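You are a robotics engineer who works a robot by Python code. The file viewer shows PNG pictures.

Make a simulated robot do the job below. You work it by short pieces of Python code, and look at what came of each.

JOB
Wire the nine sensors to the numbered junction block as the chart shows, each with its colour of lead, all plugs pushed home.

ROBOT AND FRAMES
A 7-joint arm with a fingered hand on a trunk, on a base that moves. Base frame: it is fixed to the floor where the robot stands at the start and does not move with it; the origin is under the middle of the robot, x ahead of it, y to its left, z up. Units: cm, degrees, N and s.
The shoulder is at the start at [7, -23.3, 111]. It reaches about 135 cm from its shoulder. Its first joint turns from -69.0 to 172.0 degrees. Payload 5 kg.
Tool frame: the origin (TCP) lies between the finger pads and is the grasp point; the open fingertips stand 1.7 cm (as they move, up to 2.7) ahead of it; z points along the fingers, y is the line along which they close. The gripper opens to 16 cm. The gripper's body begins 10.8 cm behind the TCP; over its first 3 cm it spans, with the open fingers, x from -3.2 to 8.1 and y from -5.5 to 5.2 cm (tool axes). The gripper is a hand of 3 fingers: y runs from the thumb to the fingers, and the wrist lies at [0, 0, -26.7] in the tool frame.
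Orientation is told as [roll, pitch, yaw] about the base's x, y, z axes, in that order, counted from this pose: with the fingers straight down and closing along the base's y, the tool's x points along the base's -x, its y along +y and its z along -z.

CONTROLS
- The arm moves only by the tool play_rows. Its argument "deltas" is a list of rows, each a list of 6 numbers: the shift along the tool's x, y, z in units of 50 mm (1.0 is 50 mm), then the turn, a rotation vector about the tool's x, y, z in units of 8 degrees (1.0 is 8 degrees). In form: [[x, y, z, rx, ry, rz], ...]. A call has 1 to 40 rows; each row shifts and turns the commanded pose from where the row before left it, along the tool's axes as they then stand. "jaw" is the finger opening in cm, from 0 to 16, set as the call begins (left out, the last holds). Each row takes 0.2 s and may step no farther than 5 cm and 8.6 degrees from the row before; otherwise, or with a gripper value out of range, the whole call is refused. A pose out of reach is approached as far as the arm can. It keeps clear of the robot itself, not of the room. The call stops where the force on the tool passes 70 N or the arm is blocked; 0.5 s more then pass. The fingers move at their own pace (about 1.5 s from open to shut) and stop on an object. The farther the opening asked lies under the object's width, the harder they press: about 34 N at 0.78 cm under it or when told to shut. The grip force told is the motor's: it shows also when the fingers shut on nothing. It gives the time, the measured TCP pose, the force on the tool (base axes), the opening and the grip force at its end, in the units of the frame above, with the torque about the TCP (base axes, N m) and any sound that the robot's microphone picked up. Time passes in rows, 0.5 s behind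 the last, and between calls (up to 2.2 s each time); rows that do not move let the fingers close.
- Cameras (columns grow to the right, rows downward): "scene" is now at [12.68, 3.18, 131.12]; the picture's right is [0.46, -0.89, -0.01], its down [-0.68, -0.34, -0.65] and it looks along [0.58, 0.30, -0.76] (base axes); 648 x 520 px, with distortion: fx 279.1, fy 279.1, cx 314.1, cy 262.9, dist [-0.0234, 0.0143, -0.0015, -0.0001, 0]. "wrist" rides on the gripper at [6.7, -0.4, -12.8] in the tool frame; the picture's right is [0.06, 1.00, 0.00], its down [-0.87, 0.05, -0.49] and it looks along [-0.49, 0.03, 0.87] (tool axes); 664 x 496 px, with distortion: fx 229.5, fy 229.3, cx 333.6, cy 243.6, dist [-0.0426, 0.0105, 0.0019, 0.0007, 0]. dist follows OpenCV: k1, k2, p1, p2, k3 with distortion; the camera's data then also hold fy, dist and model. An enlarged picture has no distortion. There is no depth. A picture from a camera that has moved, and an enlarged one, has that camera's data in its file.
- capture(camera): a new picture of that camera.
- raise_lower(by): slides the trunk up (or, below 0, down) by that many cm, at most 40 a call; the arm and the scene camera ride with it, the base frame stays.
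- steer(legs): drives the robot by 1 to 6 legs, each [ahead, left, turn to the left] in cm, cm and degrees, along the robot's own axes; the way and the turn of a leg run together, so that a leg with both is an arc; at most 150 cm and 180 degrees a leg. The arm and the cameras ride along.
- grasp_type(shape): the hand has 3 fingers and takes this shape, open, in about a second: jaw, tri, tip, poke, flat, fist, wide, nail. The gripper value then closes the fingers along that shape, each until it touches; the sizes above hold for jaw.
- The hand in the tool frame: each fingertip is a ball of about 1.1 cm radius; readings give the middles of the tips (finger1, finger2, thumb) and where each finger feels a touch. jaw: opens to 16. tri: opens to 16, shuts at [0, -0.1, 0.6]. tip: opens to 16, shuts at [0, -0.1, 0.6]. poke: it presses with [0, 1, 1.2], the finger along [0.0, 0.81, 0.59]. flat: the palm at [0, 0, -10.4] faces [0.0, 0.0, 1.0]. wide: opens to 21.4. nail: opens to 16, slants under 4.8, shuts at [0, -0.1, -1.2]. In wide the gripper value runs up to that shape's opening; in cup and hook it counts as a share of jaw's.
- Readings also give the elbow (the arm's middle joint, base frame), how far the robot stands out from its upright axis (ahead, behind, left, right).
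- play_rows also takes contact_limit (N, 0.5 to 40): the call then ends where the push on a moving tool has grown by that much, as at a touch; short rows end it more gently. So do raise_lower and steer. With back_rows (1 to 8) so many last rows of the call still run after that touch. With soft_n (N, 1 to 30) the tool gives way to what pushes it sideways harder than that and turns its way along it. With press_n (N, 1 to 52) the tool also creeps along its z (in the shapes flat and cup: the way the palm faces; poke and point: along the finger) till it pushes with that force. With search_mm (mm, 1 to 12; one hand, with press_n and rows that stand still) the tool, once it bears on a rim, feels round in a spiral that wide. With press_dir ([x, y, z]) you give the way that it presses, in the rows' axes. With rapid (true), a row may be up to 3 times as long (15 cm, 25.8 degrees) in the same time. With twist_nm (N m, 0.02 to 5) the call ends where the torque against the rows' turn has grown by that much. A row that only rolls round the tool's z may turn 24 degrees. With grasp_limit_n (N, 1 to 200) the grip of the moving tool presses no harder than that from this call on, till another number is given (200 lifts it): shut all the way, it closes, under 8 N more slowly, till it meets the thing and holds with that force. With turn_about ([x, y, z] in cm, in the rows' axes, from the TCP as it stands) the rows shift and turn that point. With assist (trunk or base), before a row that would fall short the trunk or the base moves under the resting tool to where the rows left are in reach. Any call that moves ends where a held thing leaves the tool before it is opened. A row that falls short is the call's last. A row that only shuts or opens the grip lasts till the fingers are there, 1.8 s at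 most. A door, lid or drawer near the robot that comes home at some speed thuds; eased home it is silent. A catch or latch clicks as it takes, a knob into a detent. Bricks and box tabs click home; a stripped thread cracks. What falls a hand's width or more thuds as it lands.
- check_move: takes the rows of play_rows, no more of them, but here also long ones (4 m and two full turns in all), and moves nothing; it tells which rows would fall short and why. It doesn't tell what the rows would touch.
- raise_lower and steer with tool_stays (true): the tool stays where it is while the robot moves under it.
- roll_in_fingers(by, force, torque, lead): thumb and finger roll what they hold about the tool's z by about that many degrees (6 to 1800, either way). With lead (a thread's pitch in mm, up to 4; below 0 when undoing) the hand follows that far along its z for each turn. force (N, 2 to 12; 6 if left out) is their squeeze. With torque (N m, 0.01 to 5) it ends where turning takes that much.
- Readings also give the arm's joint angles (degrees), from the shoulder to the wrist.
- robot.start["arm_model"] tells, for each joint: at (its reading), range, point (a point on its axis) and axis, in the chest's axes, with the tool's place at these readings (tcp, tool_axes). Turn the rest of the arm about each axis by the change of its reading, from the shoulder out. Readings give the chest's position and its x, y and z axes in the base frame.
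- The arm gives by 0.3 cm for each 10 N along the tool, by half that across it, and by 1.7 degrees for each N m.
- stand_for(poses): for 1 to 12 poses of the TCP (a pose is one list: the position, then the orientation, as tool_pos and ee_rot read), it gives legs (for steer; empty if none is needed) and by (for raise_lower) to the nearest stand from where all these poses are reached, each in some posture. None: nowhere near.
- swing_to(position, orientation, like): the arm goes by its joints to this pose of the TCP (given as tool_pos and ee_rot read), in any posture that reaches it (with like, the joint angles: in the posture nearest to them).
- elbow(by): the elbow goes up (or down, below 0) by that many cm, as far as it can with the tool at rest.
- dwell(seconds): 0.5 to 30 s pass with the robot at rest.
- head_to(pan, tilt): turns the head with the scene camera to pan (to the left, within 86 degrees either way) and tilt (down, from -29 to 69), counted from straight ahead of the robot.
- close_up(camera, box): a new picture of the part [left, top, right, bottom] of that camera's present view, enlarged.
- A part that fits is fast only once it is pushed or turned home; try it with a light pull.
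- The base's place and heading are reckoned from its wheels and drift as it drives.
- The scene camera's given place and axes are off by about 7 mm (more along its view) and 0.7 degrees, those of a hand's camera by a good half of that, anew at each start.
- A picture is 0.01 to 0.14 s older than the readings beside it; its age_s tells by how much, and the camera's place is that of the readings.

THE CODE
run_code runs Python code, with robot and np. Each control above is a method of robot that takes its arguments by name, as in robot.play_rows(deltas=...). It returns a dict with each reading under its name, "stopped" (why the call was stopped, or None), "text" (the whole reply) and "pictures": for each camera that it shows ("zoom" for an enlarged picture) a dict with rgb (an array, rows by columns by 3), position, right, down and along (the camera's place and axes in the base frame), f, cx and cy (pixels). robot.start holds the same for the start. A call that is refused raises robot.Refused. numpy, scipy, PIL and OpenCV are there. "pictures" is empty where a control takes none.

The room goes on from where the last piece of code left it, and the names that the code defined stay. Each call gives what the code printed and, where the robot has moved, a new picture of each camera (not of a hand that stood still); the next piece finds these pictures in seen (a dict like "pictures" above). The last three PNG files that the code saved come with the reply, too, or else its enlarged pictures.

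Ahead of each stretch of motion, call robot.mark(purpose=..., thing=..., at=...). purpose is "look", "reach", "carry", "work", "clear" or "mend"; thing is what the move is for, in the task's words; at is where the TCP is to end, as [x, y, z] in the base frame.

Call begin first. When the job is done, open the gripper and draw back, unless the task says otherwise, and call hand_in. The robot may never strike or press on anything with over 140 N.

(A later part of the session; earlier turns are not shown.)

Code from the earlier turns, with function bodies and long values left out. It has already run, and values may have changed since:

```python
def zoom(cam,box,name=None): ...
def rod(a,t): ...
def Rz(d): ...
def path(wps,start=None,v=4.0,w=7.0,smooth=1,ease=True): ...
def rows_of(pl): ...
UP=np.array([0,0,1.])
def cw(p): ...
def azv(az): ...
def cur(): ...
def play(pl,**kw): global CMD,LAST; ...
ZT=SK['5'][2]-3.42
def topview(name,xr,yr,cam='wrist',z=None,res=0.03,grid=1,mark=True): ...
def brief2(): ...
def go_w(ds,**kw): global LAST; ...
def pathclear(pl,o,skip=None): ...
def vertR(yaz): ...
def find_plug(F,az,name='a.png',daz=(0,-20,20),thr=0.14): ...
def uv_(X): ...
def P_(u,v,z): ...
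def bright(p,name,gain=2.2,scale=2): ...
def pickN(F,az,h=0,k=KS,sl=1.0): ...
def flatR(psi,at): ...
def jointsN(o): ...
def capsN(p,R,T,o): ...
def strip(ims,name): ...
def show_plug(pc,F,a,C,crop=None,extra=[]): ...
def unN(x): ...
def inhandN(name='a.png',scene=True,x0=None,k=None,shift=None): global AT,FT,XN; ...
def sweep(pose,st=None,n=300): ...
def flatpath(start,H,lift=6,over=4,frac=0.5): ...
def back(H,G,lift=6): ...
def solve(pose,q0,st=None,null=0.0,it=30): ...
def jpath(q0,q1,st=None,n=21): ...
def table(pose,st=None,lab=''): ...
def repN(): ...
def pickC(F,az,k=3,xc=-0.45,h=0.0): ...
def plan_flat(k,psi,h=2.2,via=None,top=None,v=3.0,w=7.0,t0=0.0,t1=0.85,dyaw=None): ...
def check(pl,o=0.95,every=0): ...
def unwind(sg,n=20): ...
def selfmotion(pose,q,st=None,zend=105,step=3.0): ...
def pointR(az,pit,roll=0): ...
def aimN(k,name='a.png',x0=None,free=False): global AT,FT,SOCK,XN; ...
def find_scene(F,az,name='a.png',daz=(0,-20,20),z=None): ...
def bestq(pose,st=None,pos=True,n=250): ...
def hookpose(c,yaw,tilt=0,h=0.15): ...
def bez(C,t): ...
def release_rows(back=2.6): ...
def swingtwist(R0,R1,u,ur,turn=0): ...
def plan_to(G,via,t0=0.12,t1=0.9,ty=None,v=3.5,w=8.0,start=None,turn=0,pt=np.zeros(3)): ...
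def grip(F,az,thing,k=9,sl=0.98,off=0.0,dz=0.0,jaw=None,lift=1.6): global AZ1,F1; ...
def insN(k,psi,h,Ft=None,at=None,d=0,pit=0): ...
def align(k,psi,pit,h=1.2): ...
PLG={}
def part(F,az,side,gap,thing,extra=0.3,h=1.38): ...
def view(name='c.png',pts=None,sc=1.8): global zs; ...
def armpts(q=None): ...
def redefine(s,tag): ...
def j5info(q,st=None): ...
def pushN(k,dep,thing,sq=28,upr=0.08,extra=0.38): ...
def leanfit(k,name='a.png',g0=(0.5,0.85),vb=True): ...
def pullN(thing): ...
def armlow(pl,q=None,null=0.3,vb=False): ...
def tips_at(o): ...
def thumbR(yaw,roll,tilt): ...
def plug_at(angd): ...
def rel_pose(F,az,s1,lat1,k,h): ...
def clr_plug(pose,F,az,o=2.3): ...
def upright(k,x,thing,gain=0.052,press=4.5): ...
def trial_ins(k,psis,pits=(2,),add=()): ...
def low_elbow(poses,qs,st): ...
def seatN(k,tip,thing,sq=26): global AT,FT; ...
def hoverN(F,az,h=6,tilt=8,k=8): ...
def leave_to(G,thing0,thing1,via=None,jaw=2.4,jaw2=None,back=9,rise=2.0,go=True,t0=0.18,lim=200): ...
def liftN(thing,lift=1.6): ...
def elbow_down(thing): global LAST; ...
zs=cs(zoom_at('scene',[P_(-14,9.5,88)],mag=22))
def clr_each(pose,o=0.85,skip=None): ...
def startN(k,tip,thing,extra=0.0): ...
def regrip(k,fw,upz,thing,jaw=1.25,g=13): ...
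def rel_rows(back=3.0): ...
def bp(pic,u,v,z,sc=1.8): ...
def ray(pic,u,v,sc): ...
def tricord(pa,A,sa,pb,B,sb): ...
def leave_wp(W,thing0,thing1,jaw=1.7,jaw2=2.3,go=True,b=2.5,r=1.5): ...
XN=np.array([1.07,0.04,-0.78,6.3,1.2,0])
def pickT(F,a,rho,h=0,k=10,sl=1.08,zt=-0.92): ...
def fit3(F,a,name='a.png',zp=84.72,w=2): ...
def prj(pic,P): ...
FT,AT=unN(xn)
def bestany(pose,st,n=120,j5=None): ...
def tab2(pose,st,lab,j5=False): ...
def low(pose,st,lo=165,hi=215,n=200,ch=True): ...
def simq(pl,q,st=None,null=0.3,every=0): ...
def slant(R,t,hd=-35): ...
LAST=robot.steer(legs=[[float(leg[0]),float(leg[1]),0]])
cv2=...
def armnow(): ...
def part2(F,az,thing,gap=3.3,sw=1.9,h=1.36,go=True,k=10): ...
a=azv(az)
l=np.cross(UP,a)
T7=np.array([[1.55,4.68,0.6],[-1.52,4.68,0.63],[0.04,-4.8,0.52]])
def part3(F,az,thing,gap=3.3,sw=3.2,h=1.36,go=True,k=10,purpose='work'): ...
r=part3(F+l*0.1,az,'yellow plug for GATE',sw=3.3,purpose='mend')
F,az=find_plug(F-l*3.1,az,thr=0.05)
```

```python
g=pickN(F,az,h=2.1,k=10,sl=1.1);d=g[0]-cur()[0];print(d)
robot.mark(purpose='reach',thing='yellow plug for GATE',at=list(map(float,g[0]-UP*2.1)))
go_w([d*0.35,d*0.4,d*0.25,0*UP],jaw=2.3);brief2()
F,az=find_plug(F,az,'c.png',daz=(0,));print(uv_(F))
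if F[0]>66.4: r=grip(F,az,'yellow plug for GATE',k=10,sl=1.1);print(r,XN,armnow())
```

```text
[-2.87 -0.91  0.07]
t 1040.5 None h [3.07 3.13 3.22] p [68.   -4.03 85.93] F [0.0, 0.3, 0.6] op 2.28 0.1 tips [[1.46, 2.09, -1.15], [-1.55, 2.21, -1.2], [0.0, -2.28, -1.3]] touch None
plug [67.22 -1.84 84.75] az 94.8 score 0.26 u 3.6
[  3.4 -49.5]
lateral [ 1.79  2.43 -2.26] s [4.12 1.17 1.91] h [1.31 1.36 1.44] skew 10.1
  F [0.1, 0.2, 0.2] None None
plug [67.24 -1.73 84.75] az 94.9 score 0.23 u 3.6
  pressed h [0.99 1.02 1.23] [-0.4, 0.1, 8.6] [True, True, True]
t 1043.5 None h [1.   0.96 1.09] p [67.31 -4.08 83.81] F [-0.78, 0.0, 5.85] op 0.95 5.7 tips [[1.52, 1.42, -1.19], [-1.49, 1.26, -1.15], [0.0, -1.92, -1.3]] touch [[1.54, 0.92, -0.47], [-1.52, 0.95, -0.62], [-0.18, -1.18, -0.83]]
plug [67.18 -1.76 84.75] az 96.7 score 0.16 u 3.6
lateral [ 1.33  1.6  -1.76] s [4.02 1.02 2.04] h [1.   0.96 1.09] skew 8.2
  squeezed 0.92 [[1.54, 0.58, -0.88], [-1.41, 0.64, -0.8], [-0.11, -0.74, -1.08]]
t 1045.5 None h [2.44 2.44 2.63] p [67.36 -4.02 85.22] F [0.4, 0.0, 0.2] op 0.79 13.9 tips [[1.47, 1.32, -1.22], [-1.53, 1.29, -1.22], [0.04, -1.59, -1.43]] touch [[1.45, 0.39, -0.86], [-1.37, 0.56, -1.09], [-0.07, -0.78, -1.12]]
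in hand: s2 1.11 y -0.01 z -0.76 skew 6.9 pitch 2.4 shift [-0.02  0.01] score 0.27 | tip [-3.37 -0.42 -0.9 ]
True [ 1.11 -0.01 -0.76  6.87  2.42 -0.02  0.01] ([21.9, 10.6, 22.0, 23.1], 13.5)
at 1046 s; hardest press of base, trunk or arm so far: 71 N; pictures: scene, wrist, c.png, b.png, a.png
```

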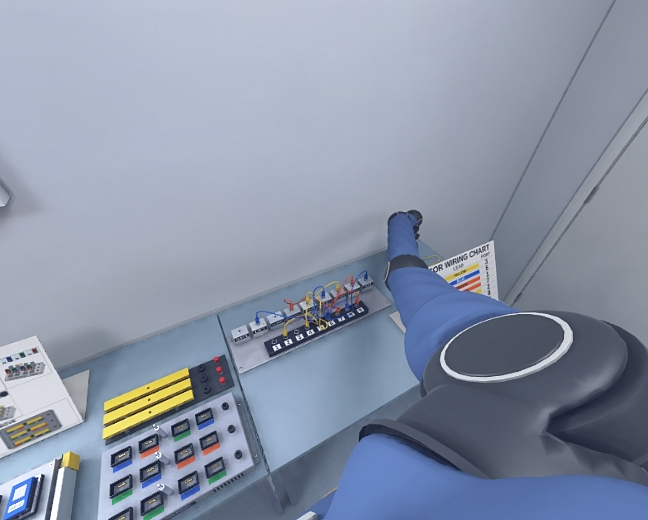

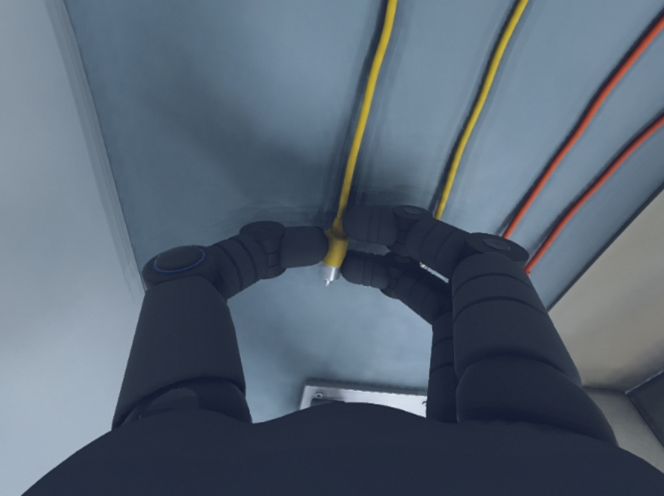

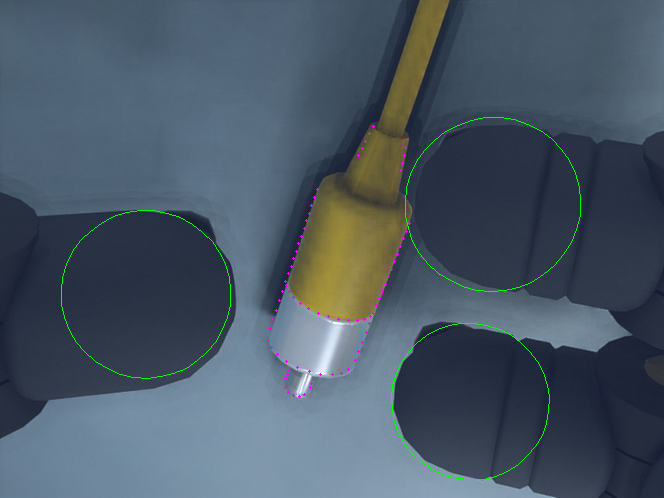

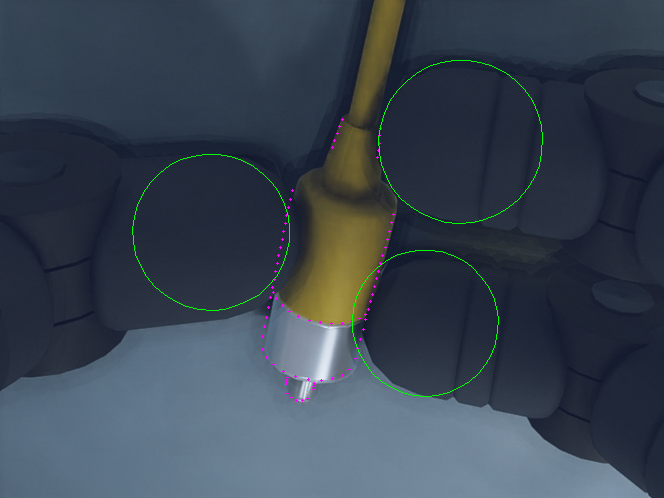

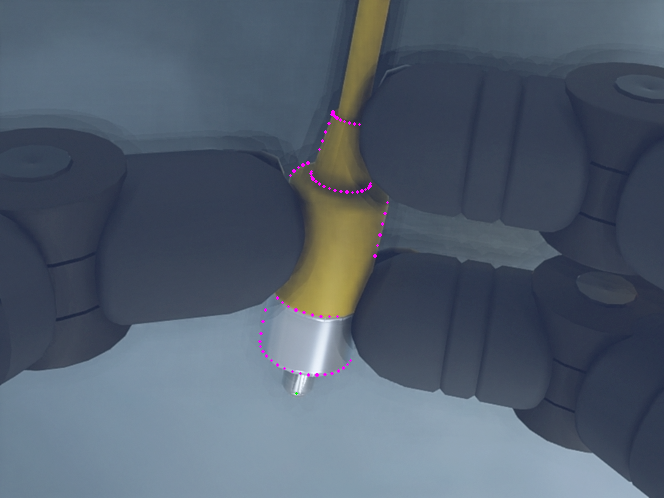

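```python
def Rins(psi,pit): return rod(azv(97+psi),np.radians(pit))@flatR(7+psi,AT)
p,R=cur()
W1=[(p+[-0.6,0.5,9],slant(R,5)),(np.array([65,-2,107.]),slant(R,28)),(np.array([63,0,120.]),slant(Rz(10)@R,52)),(np.array([61,3,131.]),slant(Rz(22)@R,66))]
pl1=path(W1,v=3.2,w=6);q=simq(pl1,LAST['joint angles'],every=3);print(pathclear(pl1,0.8))
W2=[(np.array([52,13,130.]),Rins(-35,22)),(np.array([43,23,125.]),Rins(-30,20)),(P_(-23,-5,113),Rins(-22,15)),(P_(-24,14,106),Rins(-12,12)),(P_(-21,32,104),Rins(-8,10)),(P_(-8,32,101),Rins(-10,8)),insN('GATE',-10,3.0,pit=5)]
pl2=path(W2,v=3.2,w=6,start=pl1[-1],smooth=3);q=simq(pl2,q,every=3);print(pathclear(pl2,0.8),len(pl2))
for psi in (-20,-10,0): print(psi,clr_each(insN('GATE',psi,0.05,pit=4)))
```

```text
0 [67. -4. 85.] [ 43.  39.  43.  25.  37. -77.  94.] sw 188 elb [ 30.  27. 125.] [22.1, 11.2, 22.1, 23.5] e0.0
   3 [67. -4. 93.] [ 36.  35.  39.  46.  50. -89.  85.] sw 179 elb [ 27.  29. 120.] [21.9, 10.4, 22.9, 21.8] e0.0
   6 [ 66.  -3. 102.] [ 26.  31.  39.  71.  56. -93.  82.] sw 174 elb [ 21.  30. 113.] [24.3, 10.9, 21.8, 19.2] e0.0
   9 [ 64.  -1. 112.] [ 23.  25.  43.  90.  53. -86.  80.] sw 178 elb [ 18.  34. 109.] [27.4, 14.7, 22.1, 19.1] e0.0
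   12 [ 63.   0. 120.] [ 26.  17.  50. 104.  42. -77.  72.] sw 189 elb [ 19.  42. 108.] [32.7, 20.0, 24.3, 21.8] e0.0
   15 [ 61.   2. 129.] [ 27.  13.  52. 113.  33. -73.  68.] sw 194 elb [ 19.  46. 107.] [35.8, 24.4, 27.9, 26.6] e0.0
   16 [ 61.   3. 131.] [ 28.  12.  52. 115.  30. -72.  67.] sw 195 elb [ 19.  47. 107.] [36.5, 25.3, 28.7, 27.7] e0.0
margin 22(j6) chart 10.2 err 0.0 q [ 28.  12.  52. 115.  30. -72.  67.] sw 195
{'table': 1.5, 'wall': 5.91, 'sens': 18.36, 'block': 28.7, 'chart': 11.92, 'plugs': 20.17}
   0 [ 61.   3. 131.] [ 28.  12.  52. 115.  30. -72.  67.] sw 195 elb [ 19.  47. 107.] [36.5, 25.3, 28.7, 27.7] e0.0
   3 [ 56.   8. 130.] [ 28.   3.  60. 124.  11. -73.  62.] sw 204 elb [ 17.  55. 106.] [44.3, 28.0, 28.5, 25.4] e0.0
   6 [ 51.  15. 129.] [ 47. -10.  88. 133. -40. -75.  65.] sw 237 elb [ 25.  71. 116.] [57.8, 30.6, 30.6, 23.1] e0.0
   9 [ 45.  21. 126.] [ 30. -10.  87. 140. -74. -65. 109.] sw 219 elb [ 13.  67. 106.] [56.2, 35.7, 34.9, 22.5] e0.0
   12 [ 41.  28. 121.] [ 17. -22.  82. 144. -59. -53. 100.] sw 213 elb [ -2.  74. 103.] [67.7, 41.0, 37.5, 24.0] e0.4
   15 [ 37.  35. 116.] [ -4. -23.  63. 144. -35. -40.  88.] sw 193 elb [-19.  69. 101.] [72.3, 43.5, 38.9, 28.1] e10.8
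   18 [ 35.  43. 111.] [-32. -19.  24. 142.   3. -27.  80.] sw 187 elb [-41.  59. 107.] [77.5, 52.0, 45.8, 34.3] e0.0
   21 [ 33.  52. 108.] [-38.  -9.   4. 139.  20. -18.  75.] sw 201 elb [-44.  50. 108.] [77.4, 57.1, 50.9, 41.5] e0.0
   24 [ 32.  61. 106.] [-37.  -5. -10. 134.  31. -11.  70.] sw 214 elb [-42.  47. 108.] [76.9, 62.3, 56.7, 49.2] e0.0
   27 [ 33.  70. 105.] [-32.  -4. -21. 129.  40.  -7.  66.] sw 214 elb [-38.  48. 105.] [73.9, 67.8, 63.5, 57.4] e0.0
   30 [ 37.  76. 103.] [-23.  -2. -26. 122.  46.  -7.  66.] sw 204 elb [-30.  49. 101.] [68.0, 66.1, 66.5, 62.0] e0.0
   33 [ 46.  77. 100.] [-13.   0. -25. 112.  48.  -8.  72.] sw 189 elb [-21.  50.  99.] [60.1, 59.6, 64.9, 62.0] e0.0
   36 [53. 75. 97.] [ -7.   4. -23. 102.  46.  -7.  81.] sw 178 elb [-14.  48.  98.] [53.8, 53.4, 61.7, 60.6] e0.0
   37 [55. 75. 95.] [ -6.   5. -22. 100.  45.  -6.  83.] sw 175 elb [-12.  48.  98.] [52.3, 51.9, 60.8, 60.2] e0.0
margin 0(j4) chart 22.4 err 10.8 q [ -6.   5. -22. 100.  45.  -6.  83.] sw 175
{'table': 7.62, 'wall': 16.5, 'sens': 3.25, 'block': 6.31, 'chart': 13.35, 'plugs': 1.83} 38
-20 {}
-10 {'LIFT': [1.35, 1.42, 2.09]}
0 {'LIFT': [0.93, 0.99, 1.71]}
at 1046 s; hardest press of base, trunk or arm so far: 71 N; pictures: none, as the robot has not moved
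```

```python
q1=simq(pl1,LAST['joint angles'])
for ps,pt_ in (((-25,-8,0,0,-3),(20,12,8,8,8)),((-15,0,8,5,0),(15,8,5,5,8)),((-30,-15,-10,-8,-5),(25,25,25,20,12))):
    W2=[(np.array([54,10,129.]),Rins(ps[0],pt_[0])),(np.array([46,19,122.]),Rins(ps[1],pt_[1])),(np.array([37,29,109.]),Rins(ps[2],pt_[2])),(P_(-25,-3,101),Rins(ps[3],pt_[3])),(P_(-25,14,99),Rins(ps[4],pt_[4])),(P_(-22,33,100),Rins(-8,8)),(P_(-8,33,100),Rins(-10,8)),insN('GATE',-10,3.0,pit=5)]
    pl2=path(W2,v=3.2,w=6,start=pl1[-1],smooth=3);print(ps,pt_,pathclear(pl2,0.8),len(pl2));q=simq(pl2,q1,every=4)
```

```text
margin 22(j6) chart 10.2 err 0.0 q [ 28.  12.  52. 115.  30. -72.  67.] sw 195
(-25, -8, 0, 0, -3) (20, 12, 8, 8, 8) {'table': 7.62, 'wall': 16.5, 'sens': 3.25, 'block': 6.31, 'chart': 5.26, 'plugs': 1.83} 43
   0 [ 61.   3. 131.] [ 28.  12.  52. 115.  30. -72.  67.] sw 195 elb [ 19.  47. 107.] [36.5, 25.3, 28.7, 27.7] e0.0
   4 [ 57.   7. 130.] [ 50.  -2.  85. 122. -25. -75.  59.] sw 236 elb [ 30.  65. 119.] [51.0, 26.0, 26.0, 24.4] e0.0
   8 [ 51.  13. 127.] [ 107.   19.  137.  127.  -58. -100.   -4.] sw 319 elb [ 44.  49. 166.] [64.4, 28.2, 27.9, 19.7] e0.0
   12 [ 45.  21. 120.] [ 101.   24.  142.  130.  -29. -115.  -39.] sw 320 elb [ 44.  45. 160.] [58.2, 27.8, 27.4, 14.8] e5.2
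   16 [ 39.  27. 111.] [  82.   16.  145.  130.   -2. -115.  -59.] sw 303 elb [ 44.  52. 144.] [49.9, 29.0, 29.0, 16.9] e17.1
   20 [ 35.  36. 104.] [  71.    5.  147.  129.   19. -115.  -76.] sw 294 elb [ 40.  63. 133.] [52.4, 32.1, 32.1, 23.5] e21.7
   24 [ 32.  48. 100.] [  67.  -10.  147.  129.   40. -115.  -95.] sw 296 elb [ 34.  76. 130.] [62.6, 37.5, 37.5, 33.9] e22.0
   28 [31. 60. 99.] [  69.  -23.  147.  127.   61. -115. -115.] sw 307 elb [ 27.  87. 132.] [71.3, 44.6, 44.6, 46.2] e21.3
   32 [ 32.  72. 100.] [  75.  -23.  147.  125.   75. -115. -134.] sw 311 elb [ 29.  87. 138.] [72.5, 44.5, 44.5, 49.1] e23.4
   36 [ 40.  78. 100.] [  81.  -23.  147.  116.   84. -115. -152.] sw 315 elb [ 30.  88. 143.] [73.6, 45.7, 45.7, 51.3] e22.9
   40 [51. 76. 97.] [  81.  -19.  147.  102.   84. -115. -165.] sw 317 elb [ 33.  85. 143.] [71.8, 45.8, 45.8, 51.6] e22.0
   42 [55. 75. 95.] [  79.  -14.  147.   95.   84. -115. -168.] sw 317 elb [ 35.  81. 141.] [69.1, 43.4, 43.4, 49.4] e22.4
margin 0(j6) chart 14.6 err 24.5 q [  79.  -14.  147.   95.   84. -115. -168.] sw 317
(-15, 0, 8, 5, 0) (15, 8, 5, 5, 8) {'table': 7.62, 'wall': 16.5, 'sens': 3.25, 'block': 6.31, 'chart': 4.88, 'plugs': 1.83} 44
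   0 [ 61.   3. 131.] [ 28.  12.  52. 115.  30. -72.  67.] sw 195 elb [ 19.  47. 107.] [36.5, 25.3, 28.7, 27.7] e0.0
   4 [ 58.   6. 130.] [ 62.  -0.  97. 120. -41. -77.  60.] sw 252 elb [ 36.  65. 128.] [52.5, 24.6, 24.6, 24.2] e0.0
   8 [ 53.  11. 128.] [ 105.   21.  133.  122.  -56. -105.   -1.] sw 316 elb [ 44.  47. 165.] [62.8, 26.2, 26.2, 20.8] e0.0
   12 [ 47.  18. 122.] [  97.   22.  136.  126.  -27. -115.  -33.] sw 311 elb [ 45.  46. 158.] [57.0, 25.8, 25.7, 14.9] e9.3
   16 [ 40.  25. 114.] [  79.   16.  138.  127.   -2. -115.  -52.] sw 294 elb [ 44.  52. 142.] [48.5, 26.8, 26.8, 14.5] e22.2
   20 [ 36.  33. 106.] [  70.   10.  147.  127.    7. -115.  -66.] sw 292 elb [ 40.  58. 133.] [47.7, 30.1, 30.1, 19.8] e28.0
   24 [ 33.  44. 101.] [  66.   -3.  147.  127.   27. -115.  -85.] sw 292 elb [ 35.  70. 129.] [57.4, 34.4, 34.4, 29.6] e25.8
   28 [31. 57. 99.] [  67.  -19.  147.  128.   50. -115. -106.] sw 303 elb [ 29.  84. 131.] [69.0, 42.4, 42.4, 42.1] e22.1
   32 [ 31.  69. 100.] [  73.  -23.  147.  126.   70. -115. -128.] sw 310 elb [ 28.  87. 136.] [72.1, 44.5, 44.5, 48.5] e21.6
   36 [ 37.  77. 100.] [  80.  -23.  147.  119.   83. -115. -147.] sw 314 elb [ 30.  88. 142.] [73.4, 45.0, 45.0, 50.7] e23.4
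   40 [48. 77. 98.] [  82.  -21.  147.  105.   84. -115. -163.] sw 317 elb [ 31.  87. 143.] [73.2, 47.3, 47.3, 53.0] e21.9
   43 [55. 75. 95.] [  79.  -14.  147.   95.   84. -115. -168.] sw 317 elb [ 35.  81. 141.] [69.1, 43.4, 43.4, 49.4] e22.4
margin 0(j6) chart 13.6 err 28.0 q [  79.  -14.  147.   95.   84. -115. -168.] sw 317
(-30, -15, -10, -8, -5) (25, 25, 25, 20, 12) {'table': 7.62, 'wall': 16.5, 'sens': 3.25, 'block': 6.31, 'chart': 6.1, 'plugs': 1.83} 42
   0 [ 61.   3. 131.] [ 28.  12.  52. 115.  30. -72.  67.] sw 195 elb [ 19.  47. 107.] [36.5, 25.3, 28.7, 27.7] e0.0
   4 [ 56.   8. 130.] [ 40.  -1.  73. 123.  -8. -77.  56.] sw 221 elb [ 25.  61. 112.] [48.4, 27.4, 27.5, 24.7] e0.0
   8 [ 50.  14. 126.] [ 87.   1. 120. 130. -41. -93.  11.] sw 287 elb [ 43.  66. 149.] [63.1, 30.1, 29.9, 20.1] e0.0
   12 [ 43.  22. 118.] [  95.    9.  135.  135.  -26. -106.  -27.] sw 306 elb [ 44.  60. 156.] [62.8, 32.1, 30.5, 16.7] e0.0
   16 [ 38.  29. 110.] [  87.    8.  143.  136.   -2. -112.  -55.] sw 307 elb [ 44.  60. 149.] [58.8, 33.4, 33.0, 19.7] e0.0
   20 [ 34.  39. 103.] [  77.   -1.  147.  134.   29. -115.  -82.] sw 302 elb [ 40.  69. 138.] [59.9, 36.1, 36.1, 27.0] e5.3
   24 [ 32.  50. 100.] [  70.  -15.  147.  132.   53. -115. -103.] sw 302 elb [ 32.  81. 133.] [67.2, 41.1, 41.1, 37.5] e14.0
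   28 [31. 63. 99.] [  71.  -23.  147.  128.   68. -115. -121.] sw 308 elb [ 28.  87. 134.] [71.8, 44.7, 44.7, 48.4] e17.9
   32 [ 33.  75. 100.] [  77.  -23.  147.  123.   79. -115. -139.] sw 312 elb [ 29.  88. 139.] [72.8, 44.6, 44.6, 49.7] e24.2
   36 [ 43.  78. 100.] [  82.  -23.  147.  113.   84. -115. -157.] sw 315 elb [ 31.  88. 144.] [73.8, 46.5, 46.5, 52.1] e22.7
   40 [53. 75. 96.] [  80.  -16.  147.   98.   84. -115. -167.] sw 317 elb [ 34.  83. 142.] [70.4, 44.5, 44.5, 50.4] e22.1
   41 [55. 75. 95.] [  79.  -14.  147.   95.   84. -115. -168.] sw 317 elb [ 35.  81. 141.] [69.1, 43.4, 43.4, 49.4] e22.4
margin 0(j6) chart 16.7 err 24.4 q [  79.  -14.  147.   95.   84. -115. -168.] sw 317
at 1046 s; hardest press of base, trunk or arm so far: 71 N; pictures: none, as the robot has not moved
```

```python
for ps,pt_,zz_ in (((-45,-45,-40,-32,-20),(25,22,18,14,10),(128,119,107,101)),((-45,-42,-36,-28,-18),(30,30,25,18,10),(128,118,105,100)),((-48,-48,-45,-38,-25),(20,14,10,8,8),(128,119,107,101))):
    W2=[(np.array([54,10,zz_[0]]),Rins(ps[0],pt_[0])),(np.array([47,18,zz_[1]]),Rins(ps[1],pt_[1])),(np.array([39,27,zz_[2]]),Rins(ps[2],pt_[2])),(P_(-24,-4,zz_[3]),Rins(ps[3],pt_[3])),(P_(-24,14,99),Rins(ps[4],pt_[4])),(P_(-22,33,100),Rins(-12,8)),(P_(-8,33,100),Rins(-10,8)),insN('GATE',-10,3.0,pit=5)]
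    pl2=path(W2,v=3.2,w=6,start=pl1[-1],smooth=3);print(ps,pt_,pathclear(pl2,0.8),len(pl2));q=simq(pl2,q1,every=4);q=simq(pl2,q1,null=0)
```

```text
(-45, -45, -40, -32, -20) (25, 22, 18, 14, 10) {'table': 7.62, 'wall': 16.5, 'sens': 3.25, 'block': 6.31, 'chart': 4.28, 'plugs': 1.83} 40
   0 [ 61.   3. 131.] [ 28.  12.  52. 115.  30. -72.  67.] sw 195 elb [ 19.  47. 107.] [36.5, 25.3, 28.7, 27.7] e0.0
   4 [ 55.   9. 128.] [ 10.  14.  41. 125.  39. -71.  60.] sw 176 elb [  5.  41. 102.] [37.2, 27.3, 28.3, 23.1] e0.0
   8 [ 48.  16. 121.] [ -3.   6.  35. 132.  40. -60.  61.] sw 172 elb [-8. 45. 99.] [47.6, 31.5, 28.7, 16.3] e0.0
   12 [ 42.  23. 112.] [-18.   0.  27. 134.  36. -44.  74.] sw 165 elb [-24.  45. 100.] [60.8, 37.9, 31.4, 16.4] e0.0
   16 [ 37.  32. 105.] [-30.  -2.  14. 132.  38. -27.  80.] sw 165 elb [-35.  44. 104.] [70.2, 45.2, 37.7, 24.1] e0.0
   20 [ 34.  43. 101.] [-35.  -1.  -1. 129.  43. -13.  80.] sw 184 elb [-39.  43. 106.] [73.4, 53.2, 45.8, 34.3] e0.0
   24 [32. 56. 99.] [-34.   1. -14. 126.  47.  -4.  77.] sw 205 elb [-38.  42. 106.] [72.6, 60.7, 54.3, 45.2] e0.0
   28 [ 32.  69. 100.] [-29.  -0. -26. 122.  51.   0.  71.] sw 211 elb [-35.  45. 104.] [70.6, 66.5, 63.6, 56.6] e0.0
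   32 [ 37.  77. 100.] [-21.  -1. -31. 116.  53.  -2.  70.] sw 201 elb [-28.  48. 101.] [65.4, 64.7, 68.2, 63.4] e0.0
   36 [48. 77. 98.] [-10.   3. -27. 108.  50.  -8.  76.] sw 183 elb [-17.  48.  98.] [56.0, 55.9, 64.5, 62.3] e0.0
   39 [55. 75. 95.] [ -5.   7. -24.  99.  47.  -7.  84.] sw 173 elb [-11.  47.  98.] [50.9, 50.7, 60.8, 60.2] e0.0
margin 10(j4) chart 15.1 err 0.0 q [ -5.   7. -24.  99.  47.  -7.  84.] sw 173
margin 0(j2) chart 15.1 err 0.1 q [-10. -16.   1. 101.  18.   2.  68.] sw 207
(-45, -42, -36, -28, -18) (30, 30, 25, 18, 10) {'table': 7.62, 'wall': 16.5, 'sens': 3.25, 'block': 6.31, 'chart': 3.54, 'plugs': 1.83} 41
   0 [ 61.   3. 131.] [ 28.  12.  52. 115.  30. -72.  67.] sw 195 elb [ 19.  47. 107.] [36.5, 25.3, 28.7, 27.7] e0.0
   4 [ 55.   9. 128.] [  5.  22.  36. 124.  47. -79.  64.] sw 163 elb [  4.  32. 104.] [33.7, 26.4, 28.4, 23.9] e0.0
   8 [ 49.  16. 121.] [ -8.  20.  29. 131.  50. -74.  67.] sw 154 elb [ -9.  31. 102.] [42.0, 30.0, 29.3, 16.9] e0.0
   12 [ 43.  22. 112.] [-20.   8.  27. 134.  33. -58.  81.] sw 155 elb [-23.  38. 101.] [56.6, 35.3, 30.0, 15.1] e0.0
   16 [ 38.  30. 104.] [-31.   2.  17. 133.  33. -38.  85.] sw 153 elb [-34.  40. 104.] [68.1, 42.1, 35.3, 21.7] e0.0
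   20 [ 34.  41. 100.] [-36.   0.   4. 131.  37. -20.  82.] sw 171 elb [-39.  41. 107.] [73.5, 50.4, 43.3, 31.8] e0.0
   24 [33. 54. 99.] [-36.   1. -10. 127.  42.  -7.  78.] sw 200 elb [-39.  41. 107.] [73.5, 58.3, 51.9, 42.8] e0.0
   28 [32. 66. 99.] [-31.   0. -23. 123.  48.  -1.  73.] sw 211 elb [-36.  44. 105.] [71.5, 65.5, 61.3, 54.1] e0.0
   32 [ 34.  76. 100.] [-23.  -1. -30. 118.  52.  -0.  69.] sw 206 elb [-30.  48. 102.] [67.7, 66.5, 68.3, 63.0] e0.0
   36 [46. 78. 99.] [-12.   2. -28. 110.  51.  -7.  74.] sw 187 elb [-19.  49.  99.] [58.4, 58.2, 65.8, 62.9] e0.0
   40 [55. 75. 95.] [ -5.   6. -24.  99.  47.  -7.  84.] sw 173 elb [-11.  47.  98.] [51.0, 50.8, 60.8, 60.2] e0.0
margin 10(j4) chart 14.6 err 0.0 q [ -5.   6. -24.  99.  47.  -7.  84.] sw 173
margin 3(j2) chart 14.6 err 0.0 q [-10. -13.  -1. 101.  21.   1.  70.] sw 204
(-48, -48, -45, -38, -25) (20, 14, 10, 8, 8) {'table': 7.62, 'wall': 16.5, 'sens': 3.25, 'block': 6.31, 'chart': 4.27, 'plugs': 1.83} 40
   0 [ 61.   3. 131.] [ 28.  12.  52. 115.  30. -72.  67.] sw 195 elb [ 19.  47. 107.] [36.5, 25.3, 28.7, 27.7] e0.0
   4 [ 55.   9. 128.] [ 11.  11.  41. 124.  39. -64.  58.] sw 178 elb [  5.  44. 101.] [39.1, 27.6, 28.0, 22.4] e0.0
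   8 [ 48.  16. 121.] [ -3.   2.  35. 130.  38. -48.  63.] sw 175 elb [-10.  48.  98.] [50.6, 31.8, 27.4, 15.5] e0.0
   12 [ 42.  23. 112.] [-18.  -2.  24. 131.  40. -31.  73.] sw 170 elb [-25.  48. 100.] [62.4, 38.7, 31.4, 16.6] e0.0
   16 [ 37.  32. 105.] [-28.  -3.  11. 128.  45. -15.  78.] sw 173 elb [-34.  46. 103.] [69.9, 46.2, 38.3, 24.6] e0.0
   20 [ 34.  43. 101.] [-32.  -2.  -4. 125.  50.  -5.  78.] sw 191 elb [-37.  45. 105.] [72.5, 54.7, 47.0, 35.0] e0.0
   24 [32. 56. 99.] [-32.  -0. -16. 123.  53.   0.  76.] sw 207 elb [-37.  44. 105.] [71.9, 62.4, 55.8, 45.9] e0.0
   28 [ 32.  69. 100.] [-28.  -0. -27. 121.  54.   2.  71.] sw 210 elb [-34.  46. 103.] [70.0, 66.7, 64.3, 56.9] e0.0
   32 [ 36.  77. 100.] [-20.  -0. -31. 116.  54.  -2.  70.] sw 200 elb [-27.  48. 101.] [64.9, 64.3, 68.3, 63.4] e0.0
   36 [48. 77. 98.] [-10.   4. -27. 108.  51.  -8.  77.] sw 182 elb [-17.  48.  98.] [55.8, 55.6, 64.5, 62.3] e0.0
   39 [55. 75. 95.] [ -5.   7. -25.  99.  48.  -7.  84.] sw 173 elb [-11.  46.  98.] [50.7, 50.5, 60.8, 60.2] e0.0
margin 13(j4) chart 14.7 err 0.0 q [ -5.   7. -25.  99.  48.  -7.  84.] sw 173
margin 0(j2) chart 14.7 err 0.1 q [-10. -16.   1. 101.  19.   2.  68.] sw 207
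at 1046 s; hardest press of base, trunk or arm so far: 71 N; pictures: none, as the robot has not moved
```

```python
ok,pc=check(pl1,o=0.8)
if ok:
    robot.mark(purpose='carry',thing='yellow plug for GATE',at=list(map(float,pl1[-1][0])))
    play(pl1);print(armnow());view('c.png',[np.array([45,25,84]),np.array([75,-20,84]),np.array([50,10,140]),np.array([70,0,138])]);inhandN(x0=list(XN[:5]),scene=False)
```

```text
16 rows {'table': 1.5, 'wall': 5.91, 'sens': 18.36, 'block': 28.7, 'chart': 11.92, 'plugs': 20.17} | every row is in reach
t 1049.3 stop None pos [ 60.51   3.13 131.21] err [-0.49  0.13  0.21] ang 0.2 F [0.4, 0.1, -0.9] open 0.78 grip 14.1 q [28.1, 11.4, 52.4, 116.2, 31.5, -72.0, 64.8] elb [19.28, 48.06, 107.23]
    torque: [0.05, 0.01, -0.01] | fingertips: [[1.41, 1.18, -1.2], [-1.53, 1.29, -1.22], [0.04, -1.59, -1.43]] | touch: [[1.51, 0.41, -0.82], [-1.38, 0.52, -1.06], [-0.12, -0.79, -1.12]] | joints allow a turn about the tool's z of: [260.0, -360.0] | hardest press of base, trunk or arm so far: 71 N
([37.1, 26.1, 29.5, 27.7], 26.9)
in hand: s2 1.08 y -0.03 z -0.77 skew 7.1 pitch 2.3 shift [0.02 0.02] score 0.34 | tip [-3.33 -0.44 -0.91]
at 1051 s; hardest press of base, trunk or arm so far: 71 N; pictures: scene, wrist, c.png, a.png
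```

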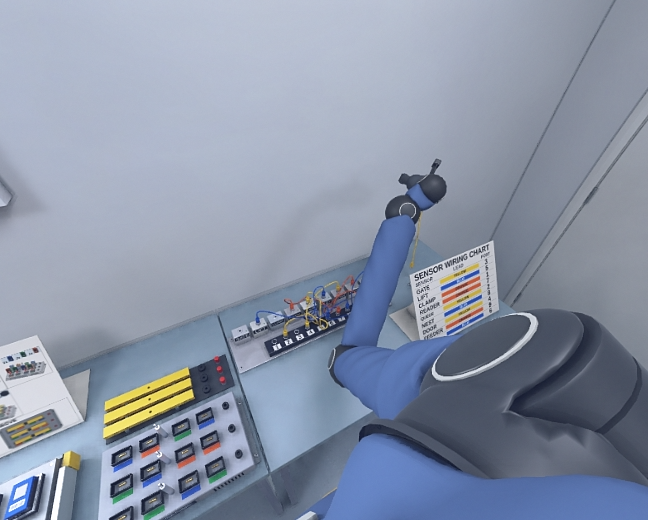

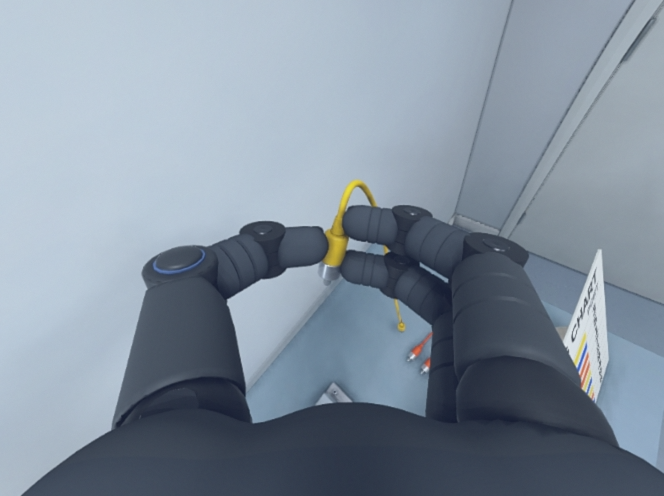

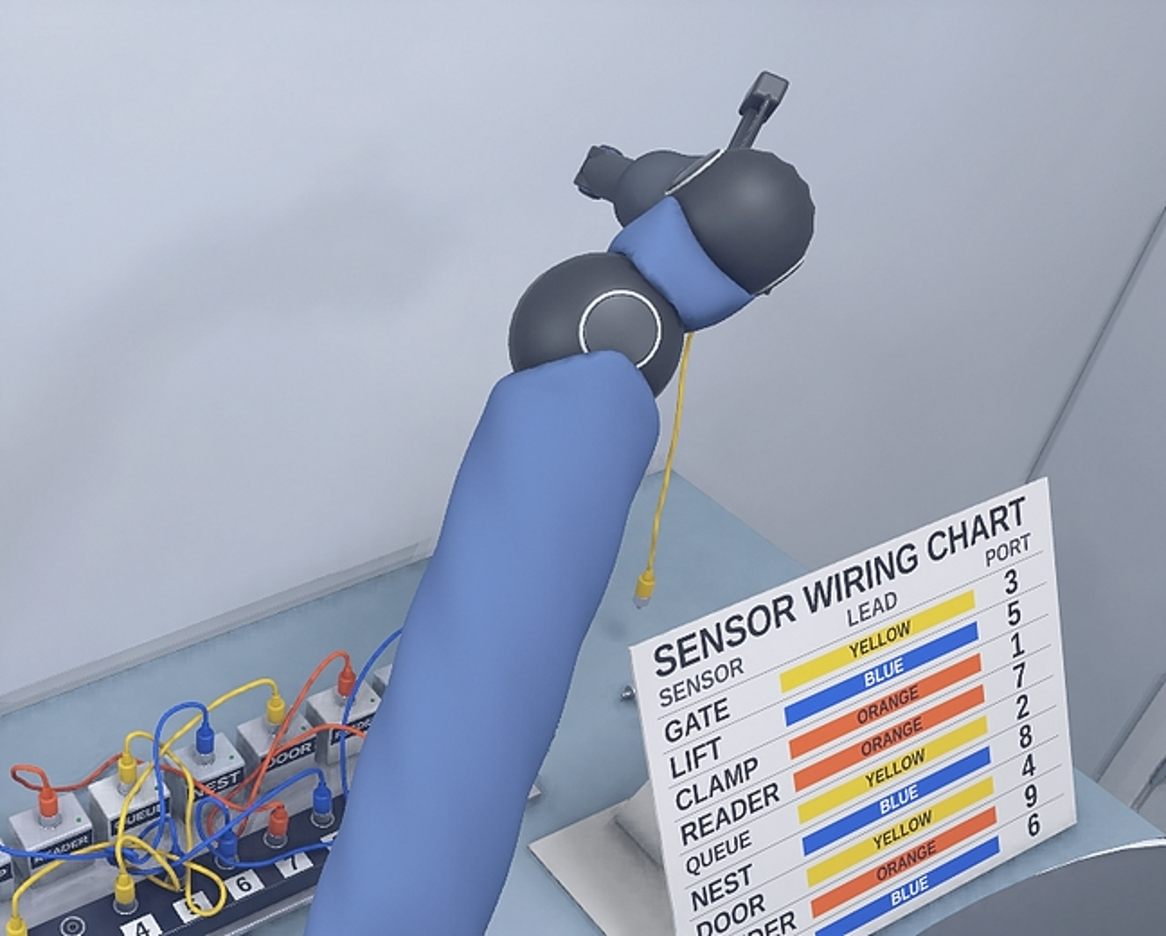

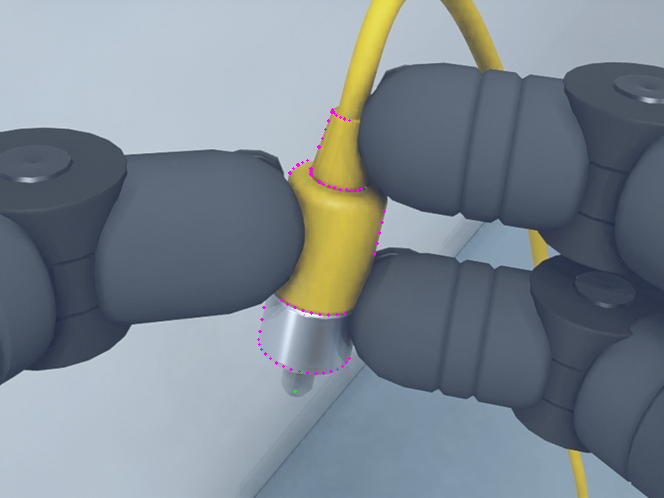

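```python
zb_=cw(zoom('wrist',[370,300,436,349]));bright(zb_,'b.png',1.2,1.0)
o1,d1=ray(zs,642,598,1.8);w=cw(seen['wrist']);xy=cv2.undistortPoints(np.array([[[402.,328.]]]),np.array([[229.5,0,333.6],[0,229.3,243.6],[0,0,1]]),np.array([-0.0426,0.0105,0.0019,0.0007,0]))[0,0]
d2=np.array(w['along'])+xy[0]*np.array(w['right'])+xy[1]*np.array(w['down']);o2=np.array(w['position']);t=np.linalg.lstsq(np.c_[d1,-d2],o2-o1,rcond=None)[0];print(o1+d1*t[0],o2+d2*t[1],cur()[0])
```

```text
[60.06 -3.64 92.28] [60.14 -3.56 92.27] [ 60.5    3.13 131.23]
at 1054 s; hardest press of base, trunk or arm so far: 71 N; pictures: b.png
```

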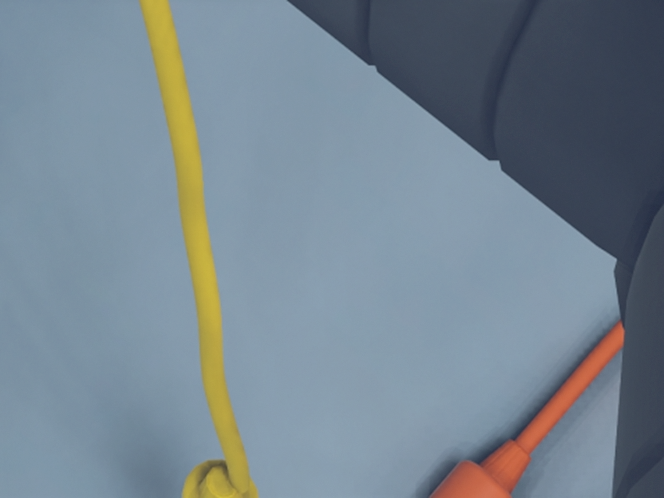

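```python
W2=[(np.array([55,12,129]),Rins(-46,22)),(np.array([48,21,122]),Rins(-46,18)),(np.array([39,29,109]),Rins(-43,13)),(P_(-25,-4,102),Rins(-35,10)),(P_(-25,14,99),Rins(-22,8)),(P_(-24,26,99),Rins(-15,8))]
pl2=path(W2,v=2.8,w=6,smooth=3);q=simq(pl2,LAST['joint angles']);simq(pl2,LAST['joint angles'],null=0);ok,pc=check(pl2,o=0.8)
if ok and pc['chart']>4:
    robot.mark(purpose='carry',thing='yellow plug for GATE',at=list(map(float,pl2[-1][0])))
    play(pl2);view('c.png',[P_(5,34,97),P_(-36,30,ZT),P_(3,-34,97),P_(-36,-28,ZT)]);inhandN(x0=list(XN[:5]),scene=False)
```

```text
margin 10(j4) chart 18.4 err 0.0 q [-29.   2. -29. 121.  54.   2.  72.] sw 210
margin 6(j2) chart 18.4 err 0.0 q [-36. -17. -12. 122.  28.   6.  66.] sw 236
33 rows {'table': 12.4, 'wall': 16.97, 'sens': 23.01, 'block': 15.23, 'chart': 7.62, 'plugs': 17.08} | every row is in reach
t 1066.3 stop None pos [30.63 69.63 98.66] err [ 0.09 -0.03 -0.34] ang 0.3 F [0.1, -0.8, -0.4] open 0.69 grip 14.5 q [-25.7, 7.3, -34.6, 120.0, 61.6, -0.1, 74.6] elb [-30.19, 40.06, 102.91]
    torque: [-0.04, 0.01, 0.04] | fingertips: [[1.51, 1.09, -1.22], [-1.53, 1.29, -1.22], [0.04, -1.59, -1.43]] | touch: [[1.26, 0.4, -0.51], [-1.41, 0.5, -1.01], [-0.46, -0.74, -0.78]] | joints allow a turn about the tool's z of: [10.0, -250.0] | hardest press of base, trunk or arm so far: 71 N
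in hand: s2 0.93 y -0.02 z -0.76 skew 5.8 pitch 5.3 shift [ 0. -0.] score 0.27 | tip [-3.23 -0.35 -1.05]
at 1067 s; hardest press of base, trunk or arm so far: 71 N; pictures: scene, wrist, c.png, a.png
```

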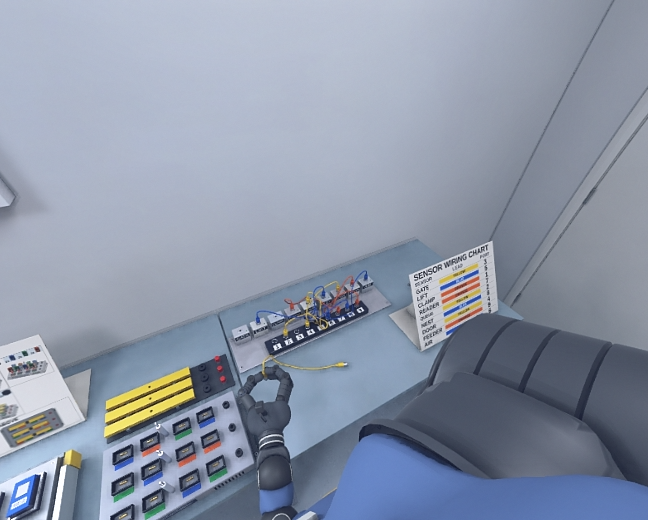

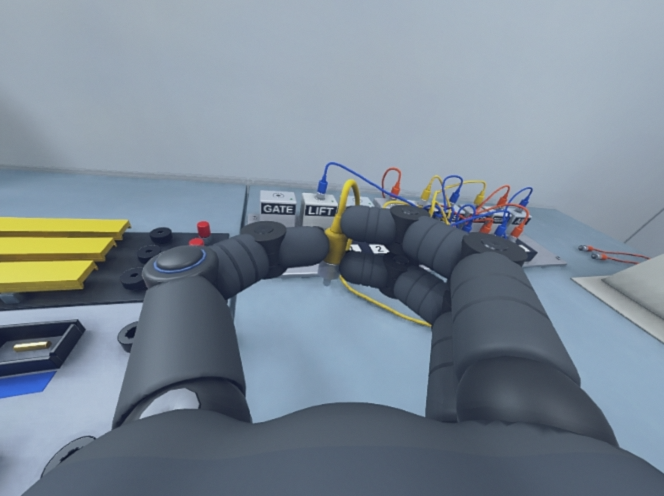

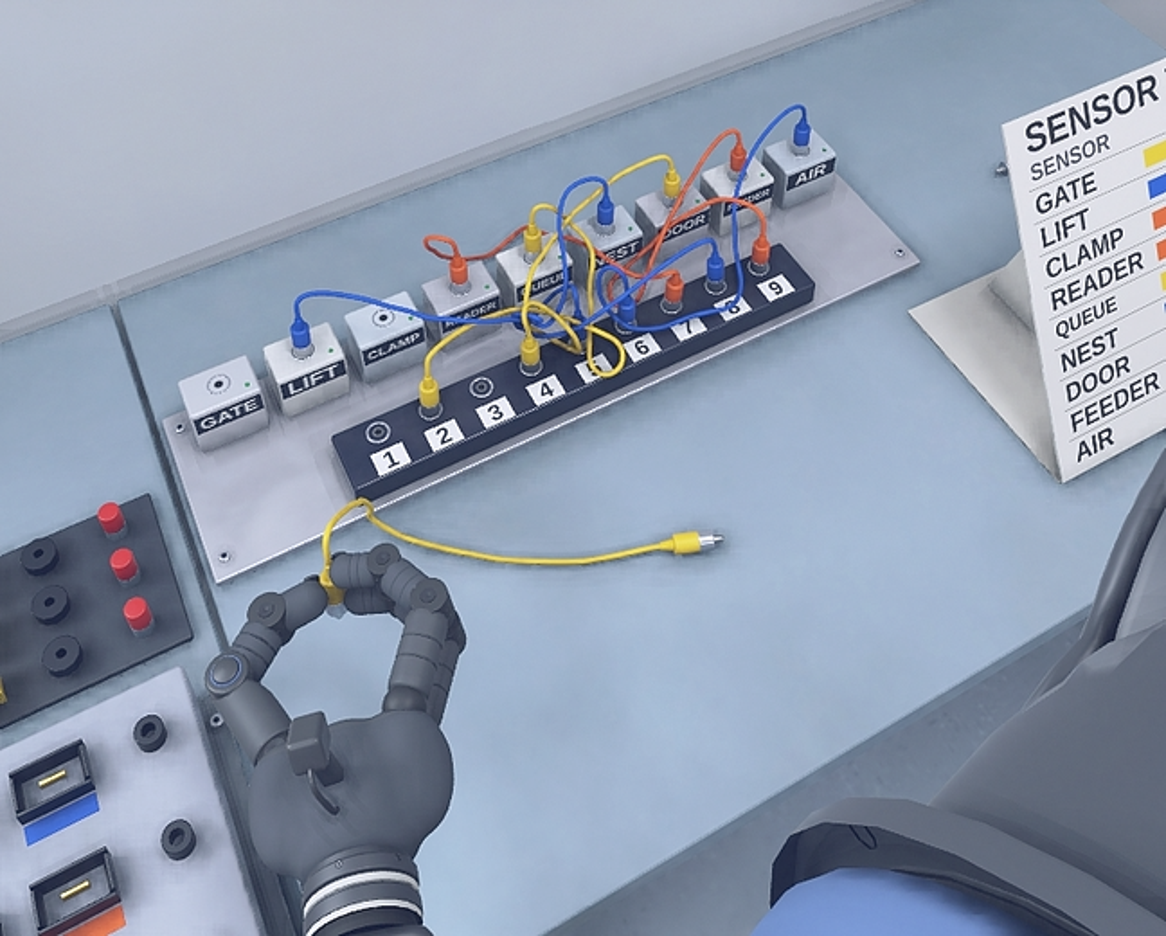

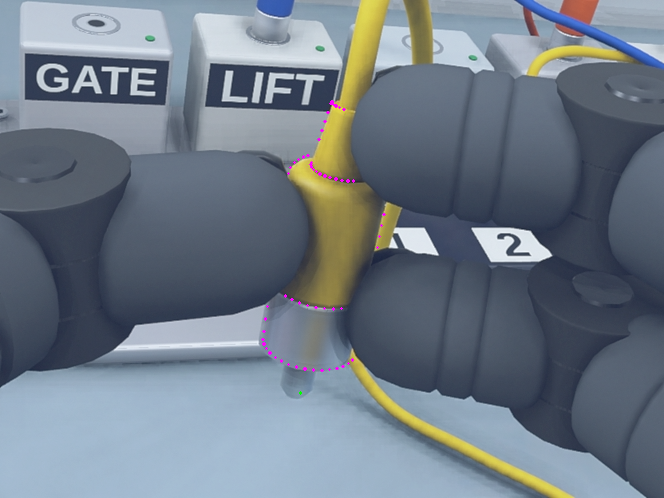

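```python
def wray(u,v,w=None):
    w=cw(w or seen['wrist']);xy=cv2.undistortPoints(np.array([[[float(u),float(v)]]]),np.array([[229.5,0,333.6],[0,229.3,243.6],[0,0,1]]),np.array([-0.0426,0.0105,0.0019,0.0007,0]))[0,0]
    d=np.array(w['along'])+xy[0]*np.array(w['right'])+xy[1]*np.array(w['down']);return np.array(w['position']),d/np.linalg.norm(d)
def tri(r1,r2):
    t=np.linalg.lstsq(np.c_[r1[1],-r2[1]],r2[0]-r1[0],rcond=None)[0];A,B=r1[0]+r1[1]*t[0],r2[0]+r2[1]*t[1];P=(A+B)/2;print('uv',np.round(uv_(P),1),'z %.1f e %.2f'%(P[2],np.linalg.norm(A-B)));return P
tri(ray(zs,111,513,1.8),wray(203.5,223));tri(ray(zs,124,560,1.8),wray(197,241));tri(ray(zs,149,727,1.8),wray(133,330));tri(ray(zs,50,778,1.8),wray(32,346))
for u,v in ((183,667),(262,935),(192,640),(150,493)):
    for z in (85,88,90): print((u,v),z,np.round(uv_(bp(zs,u,v,z)),1),end='; ')
    print()
inhandN(x0=list(XN[:5]),scene=True)
```

```text
uv [-6.1 38.2] z 88.0 e 0.02
uv [-10.3  38.2] z 88.0 e 0.07
uv [-23.8  39.3] z 90.1 e 0.05
uv [-23.2  45.8] z 88.5 e 0.10
(183, 667) 85 [-18.3  36.7]; (183, 667) 88 [-19.9  36.5]; (183, 667) 90 [-21.   36.4]; 
(262, 935) 85 [-36.5  36.7]; (262, 935) 88 [-37.5  36.5]; (262, 935) 90 [-38.2  36.4]; 
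(192, 640) 85 [-16.7  35.6]; (192, 640) 88 [-18.3  35.5]; (192, 640) 90 [-19.4  35.4]; 
(150, 493) 85 [-3.7 35.4]; (150, 493) 88 [-5.8 35.2]; (150, 493) 90 [-7.2 35.1]; 
in hand: s2 0.93 y -0.02 z -0.75 skew 5.9 pitch 5.6 shift [-0.06 -0.08] score 0.40 | tip [-3.23 -0.35 -1.06]
at 1067 s; hardest press of base, trunk or arm so far: 71 N; pictures: a.png
```

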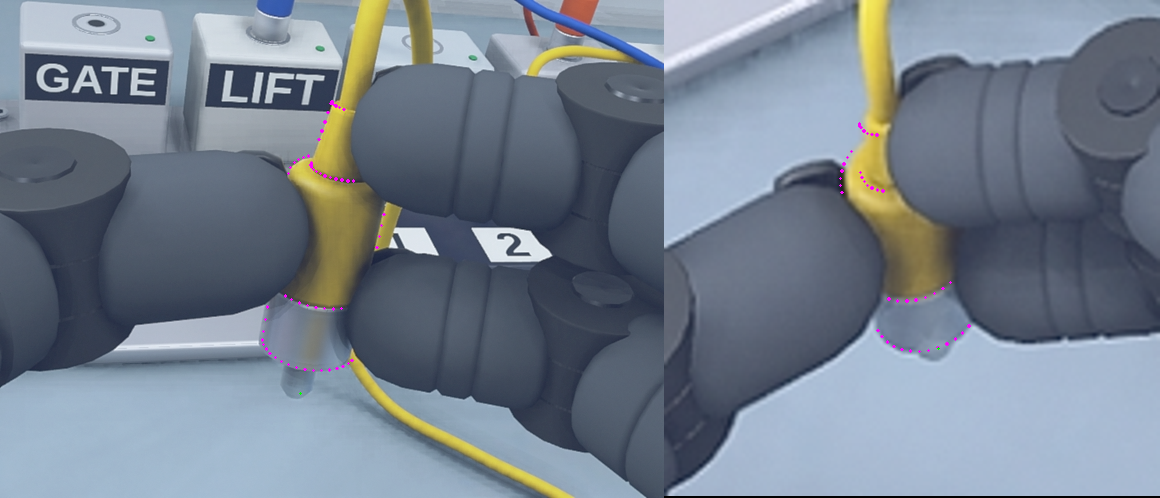

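```python
H=insN('GATE',-5,2.3,pit=6.5);print(clr_each(insN('GATE',-5,0.05,pit=6.5)))
pl=plan_to(H,[P_(-14,29.5,98),P_(-3,29,96.5)],t0=0.0,t1=0.7,pt=FT,v=2.6,w=5);q=armlow(pl);ok,pc=check(pl,o=0.8);print(j5info(solve(insN('GATE',-5,0.05,pit=6.5),q)[0]))
if ok:
    robot.mark(purpose='carry',thing='yellow plug for GATE',at=list(map(float,H[0])))
    play(pl);view('c.png',[P_(5,36,99),P_(-30,32,ZT),P_(3,0,97),P_(-30,-6,ZT)]);zz=zoom('wrist',[213,165,473,360]);bright(zz,'b.png',1.2,1.5);tip=aimN('GATE',free=True,thr=800)
```

```text
{'LIFT': [1.08, 1.22, 1.79]}
j5 low 94.3 margin 23(j5) chart 47.5 err 0.0 q [ -5.  11. -26.  98.  44.  -5.  91.] elbow [-10.  43.  99.]
12 rows {'table': 6.04, 'wall': 16.64, 'sens': 2.37, 'block': 5.21, 'chart': 48.68, 'plugs': 1.25} | every row is in reach
(array([19.2, 73.1, 92.4]), 9, array([28.6, 73.5, 92.8]), 82)
t 1069.6 stop None pos [55.18 74.49 94.34] err [-0.05 -0.11 -0.26] ang 0.3 F [0.4, -0.5, 0.1] open 0.59 grip 14.3 q [-5.0, 12.4, -27.8, 98.7, 46.1, -5.9, 90.9] elb [-9.53, 42.04, 98.77]
    torque: [-0.02, 0.0, -0.02] | fingertips: [[1.51, 1.09, -1.22], [-1.53, 1.29, -1.22], [0.04, -1.59, -1.43]] | touch: [[1.22, 0.38, -0.51], [-1.4, 0.46, -0.97], [-0.28, -0.62, -0.79]] | joints allow a turn about the tool's z of: [90.0, -280.0] | hardest press of base, trunk or arm so far: 71 N
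rings [-0.06  0.1 ] 5786 [ 0.02 -0.01] 2088
s2 1.03 y -0.02 z -0.60 skew 7.3 pitch 6.7 lam 0.01 score 0.42 | tip-socket u,v,z [ 0.05 -0.14  1.04] lean u,v [ 7.5 -1.8]
at 1073 s; hardest press of base, trunk or arm so far: 71 N; pictures: scene, wrist, c.png, b.png, a.png
```

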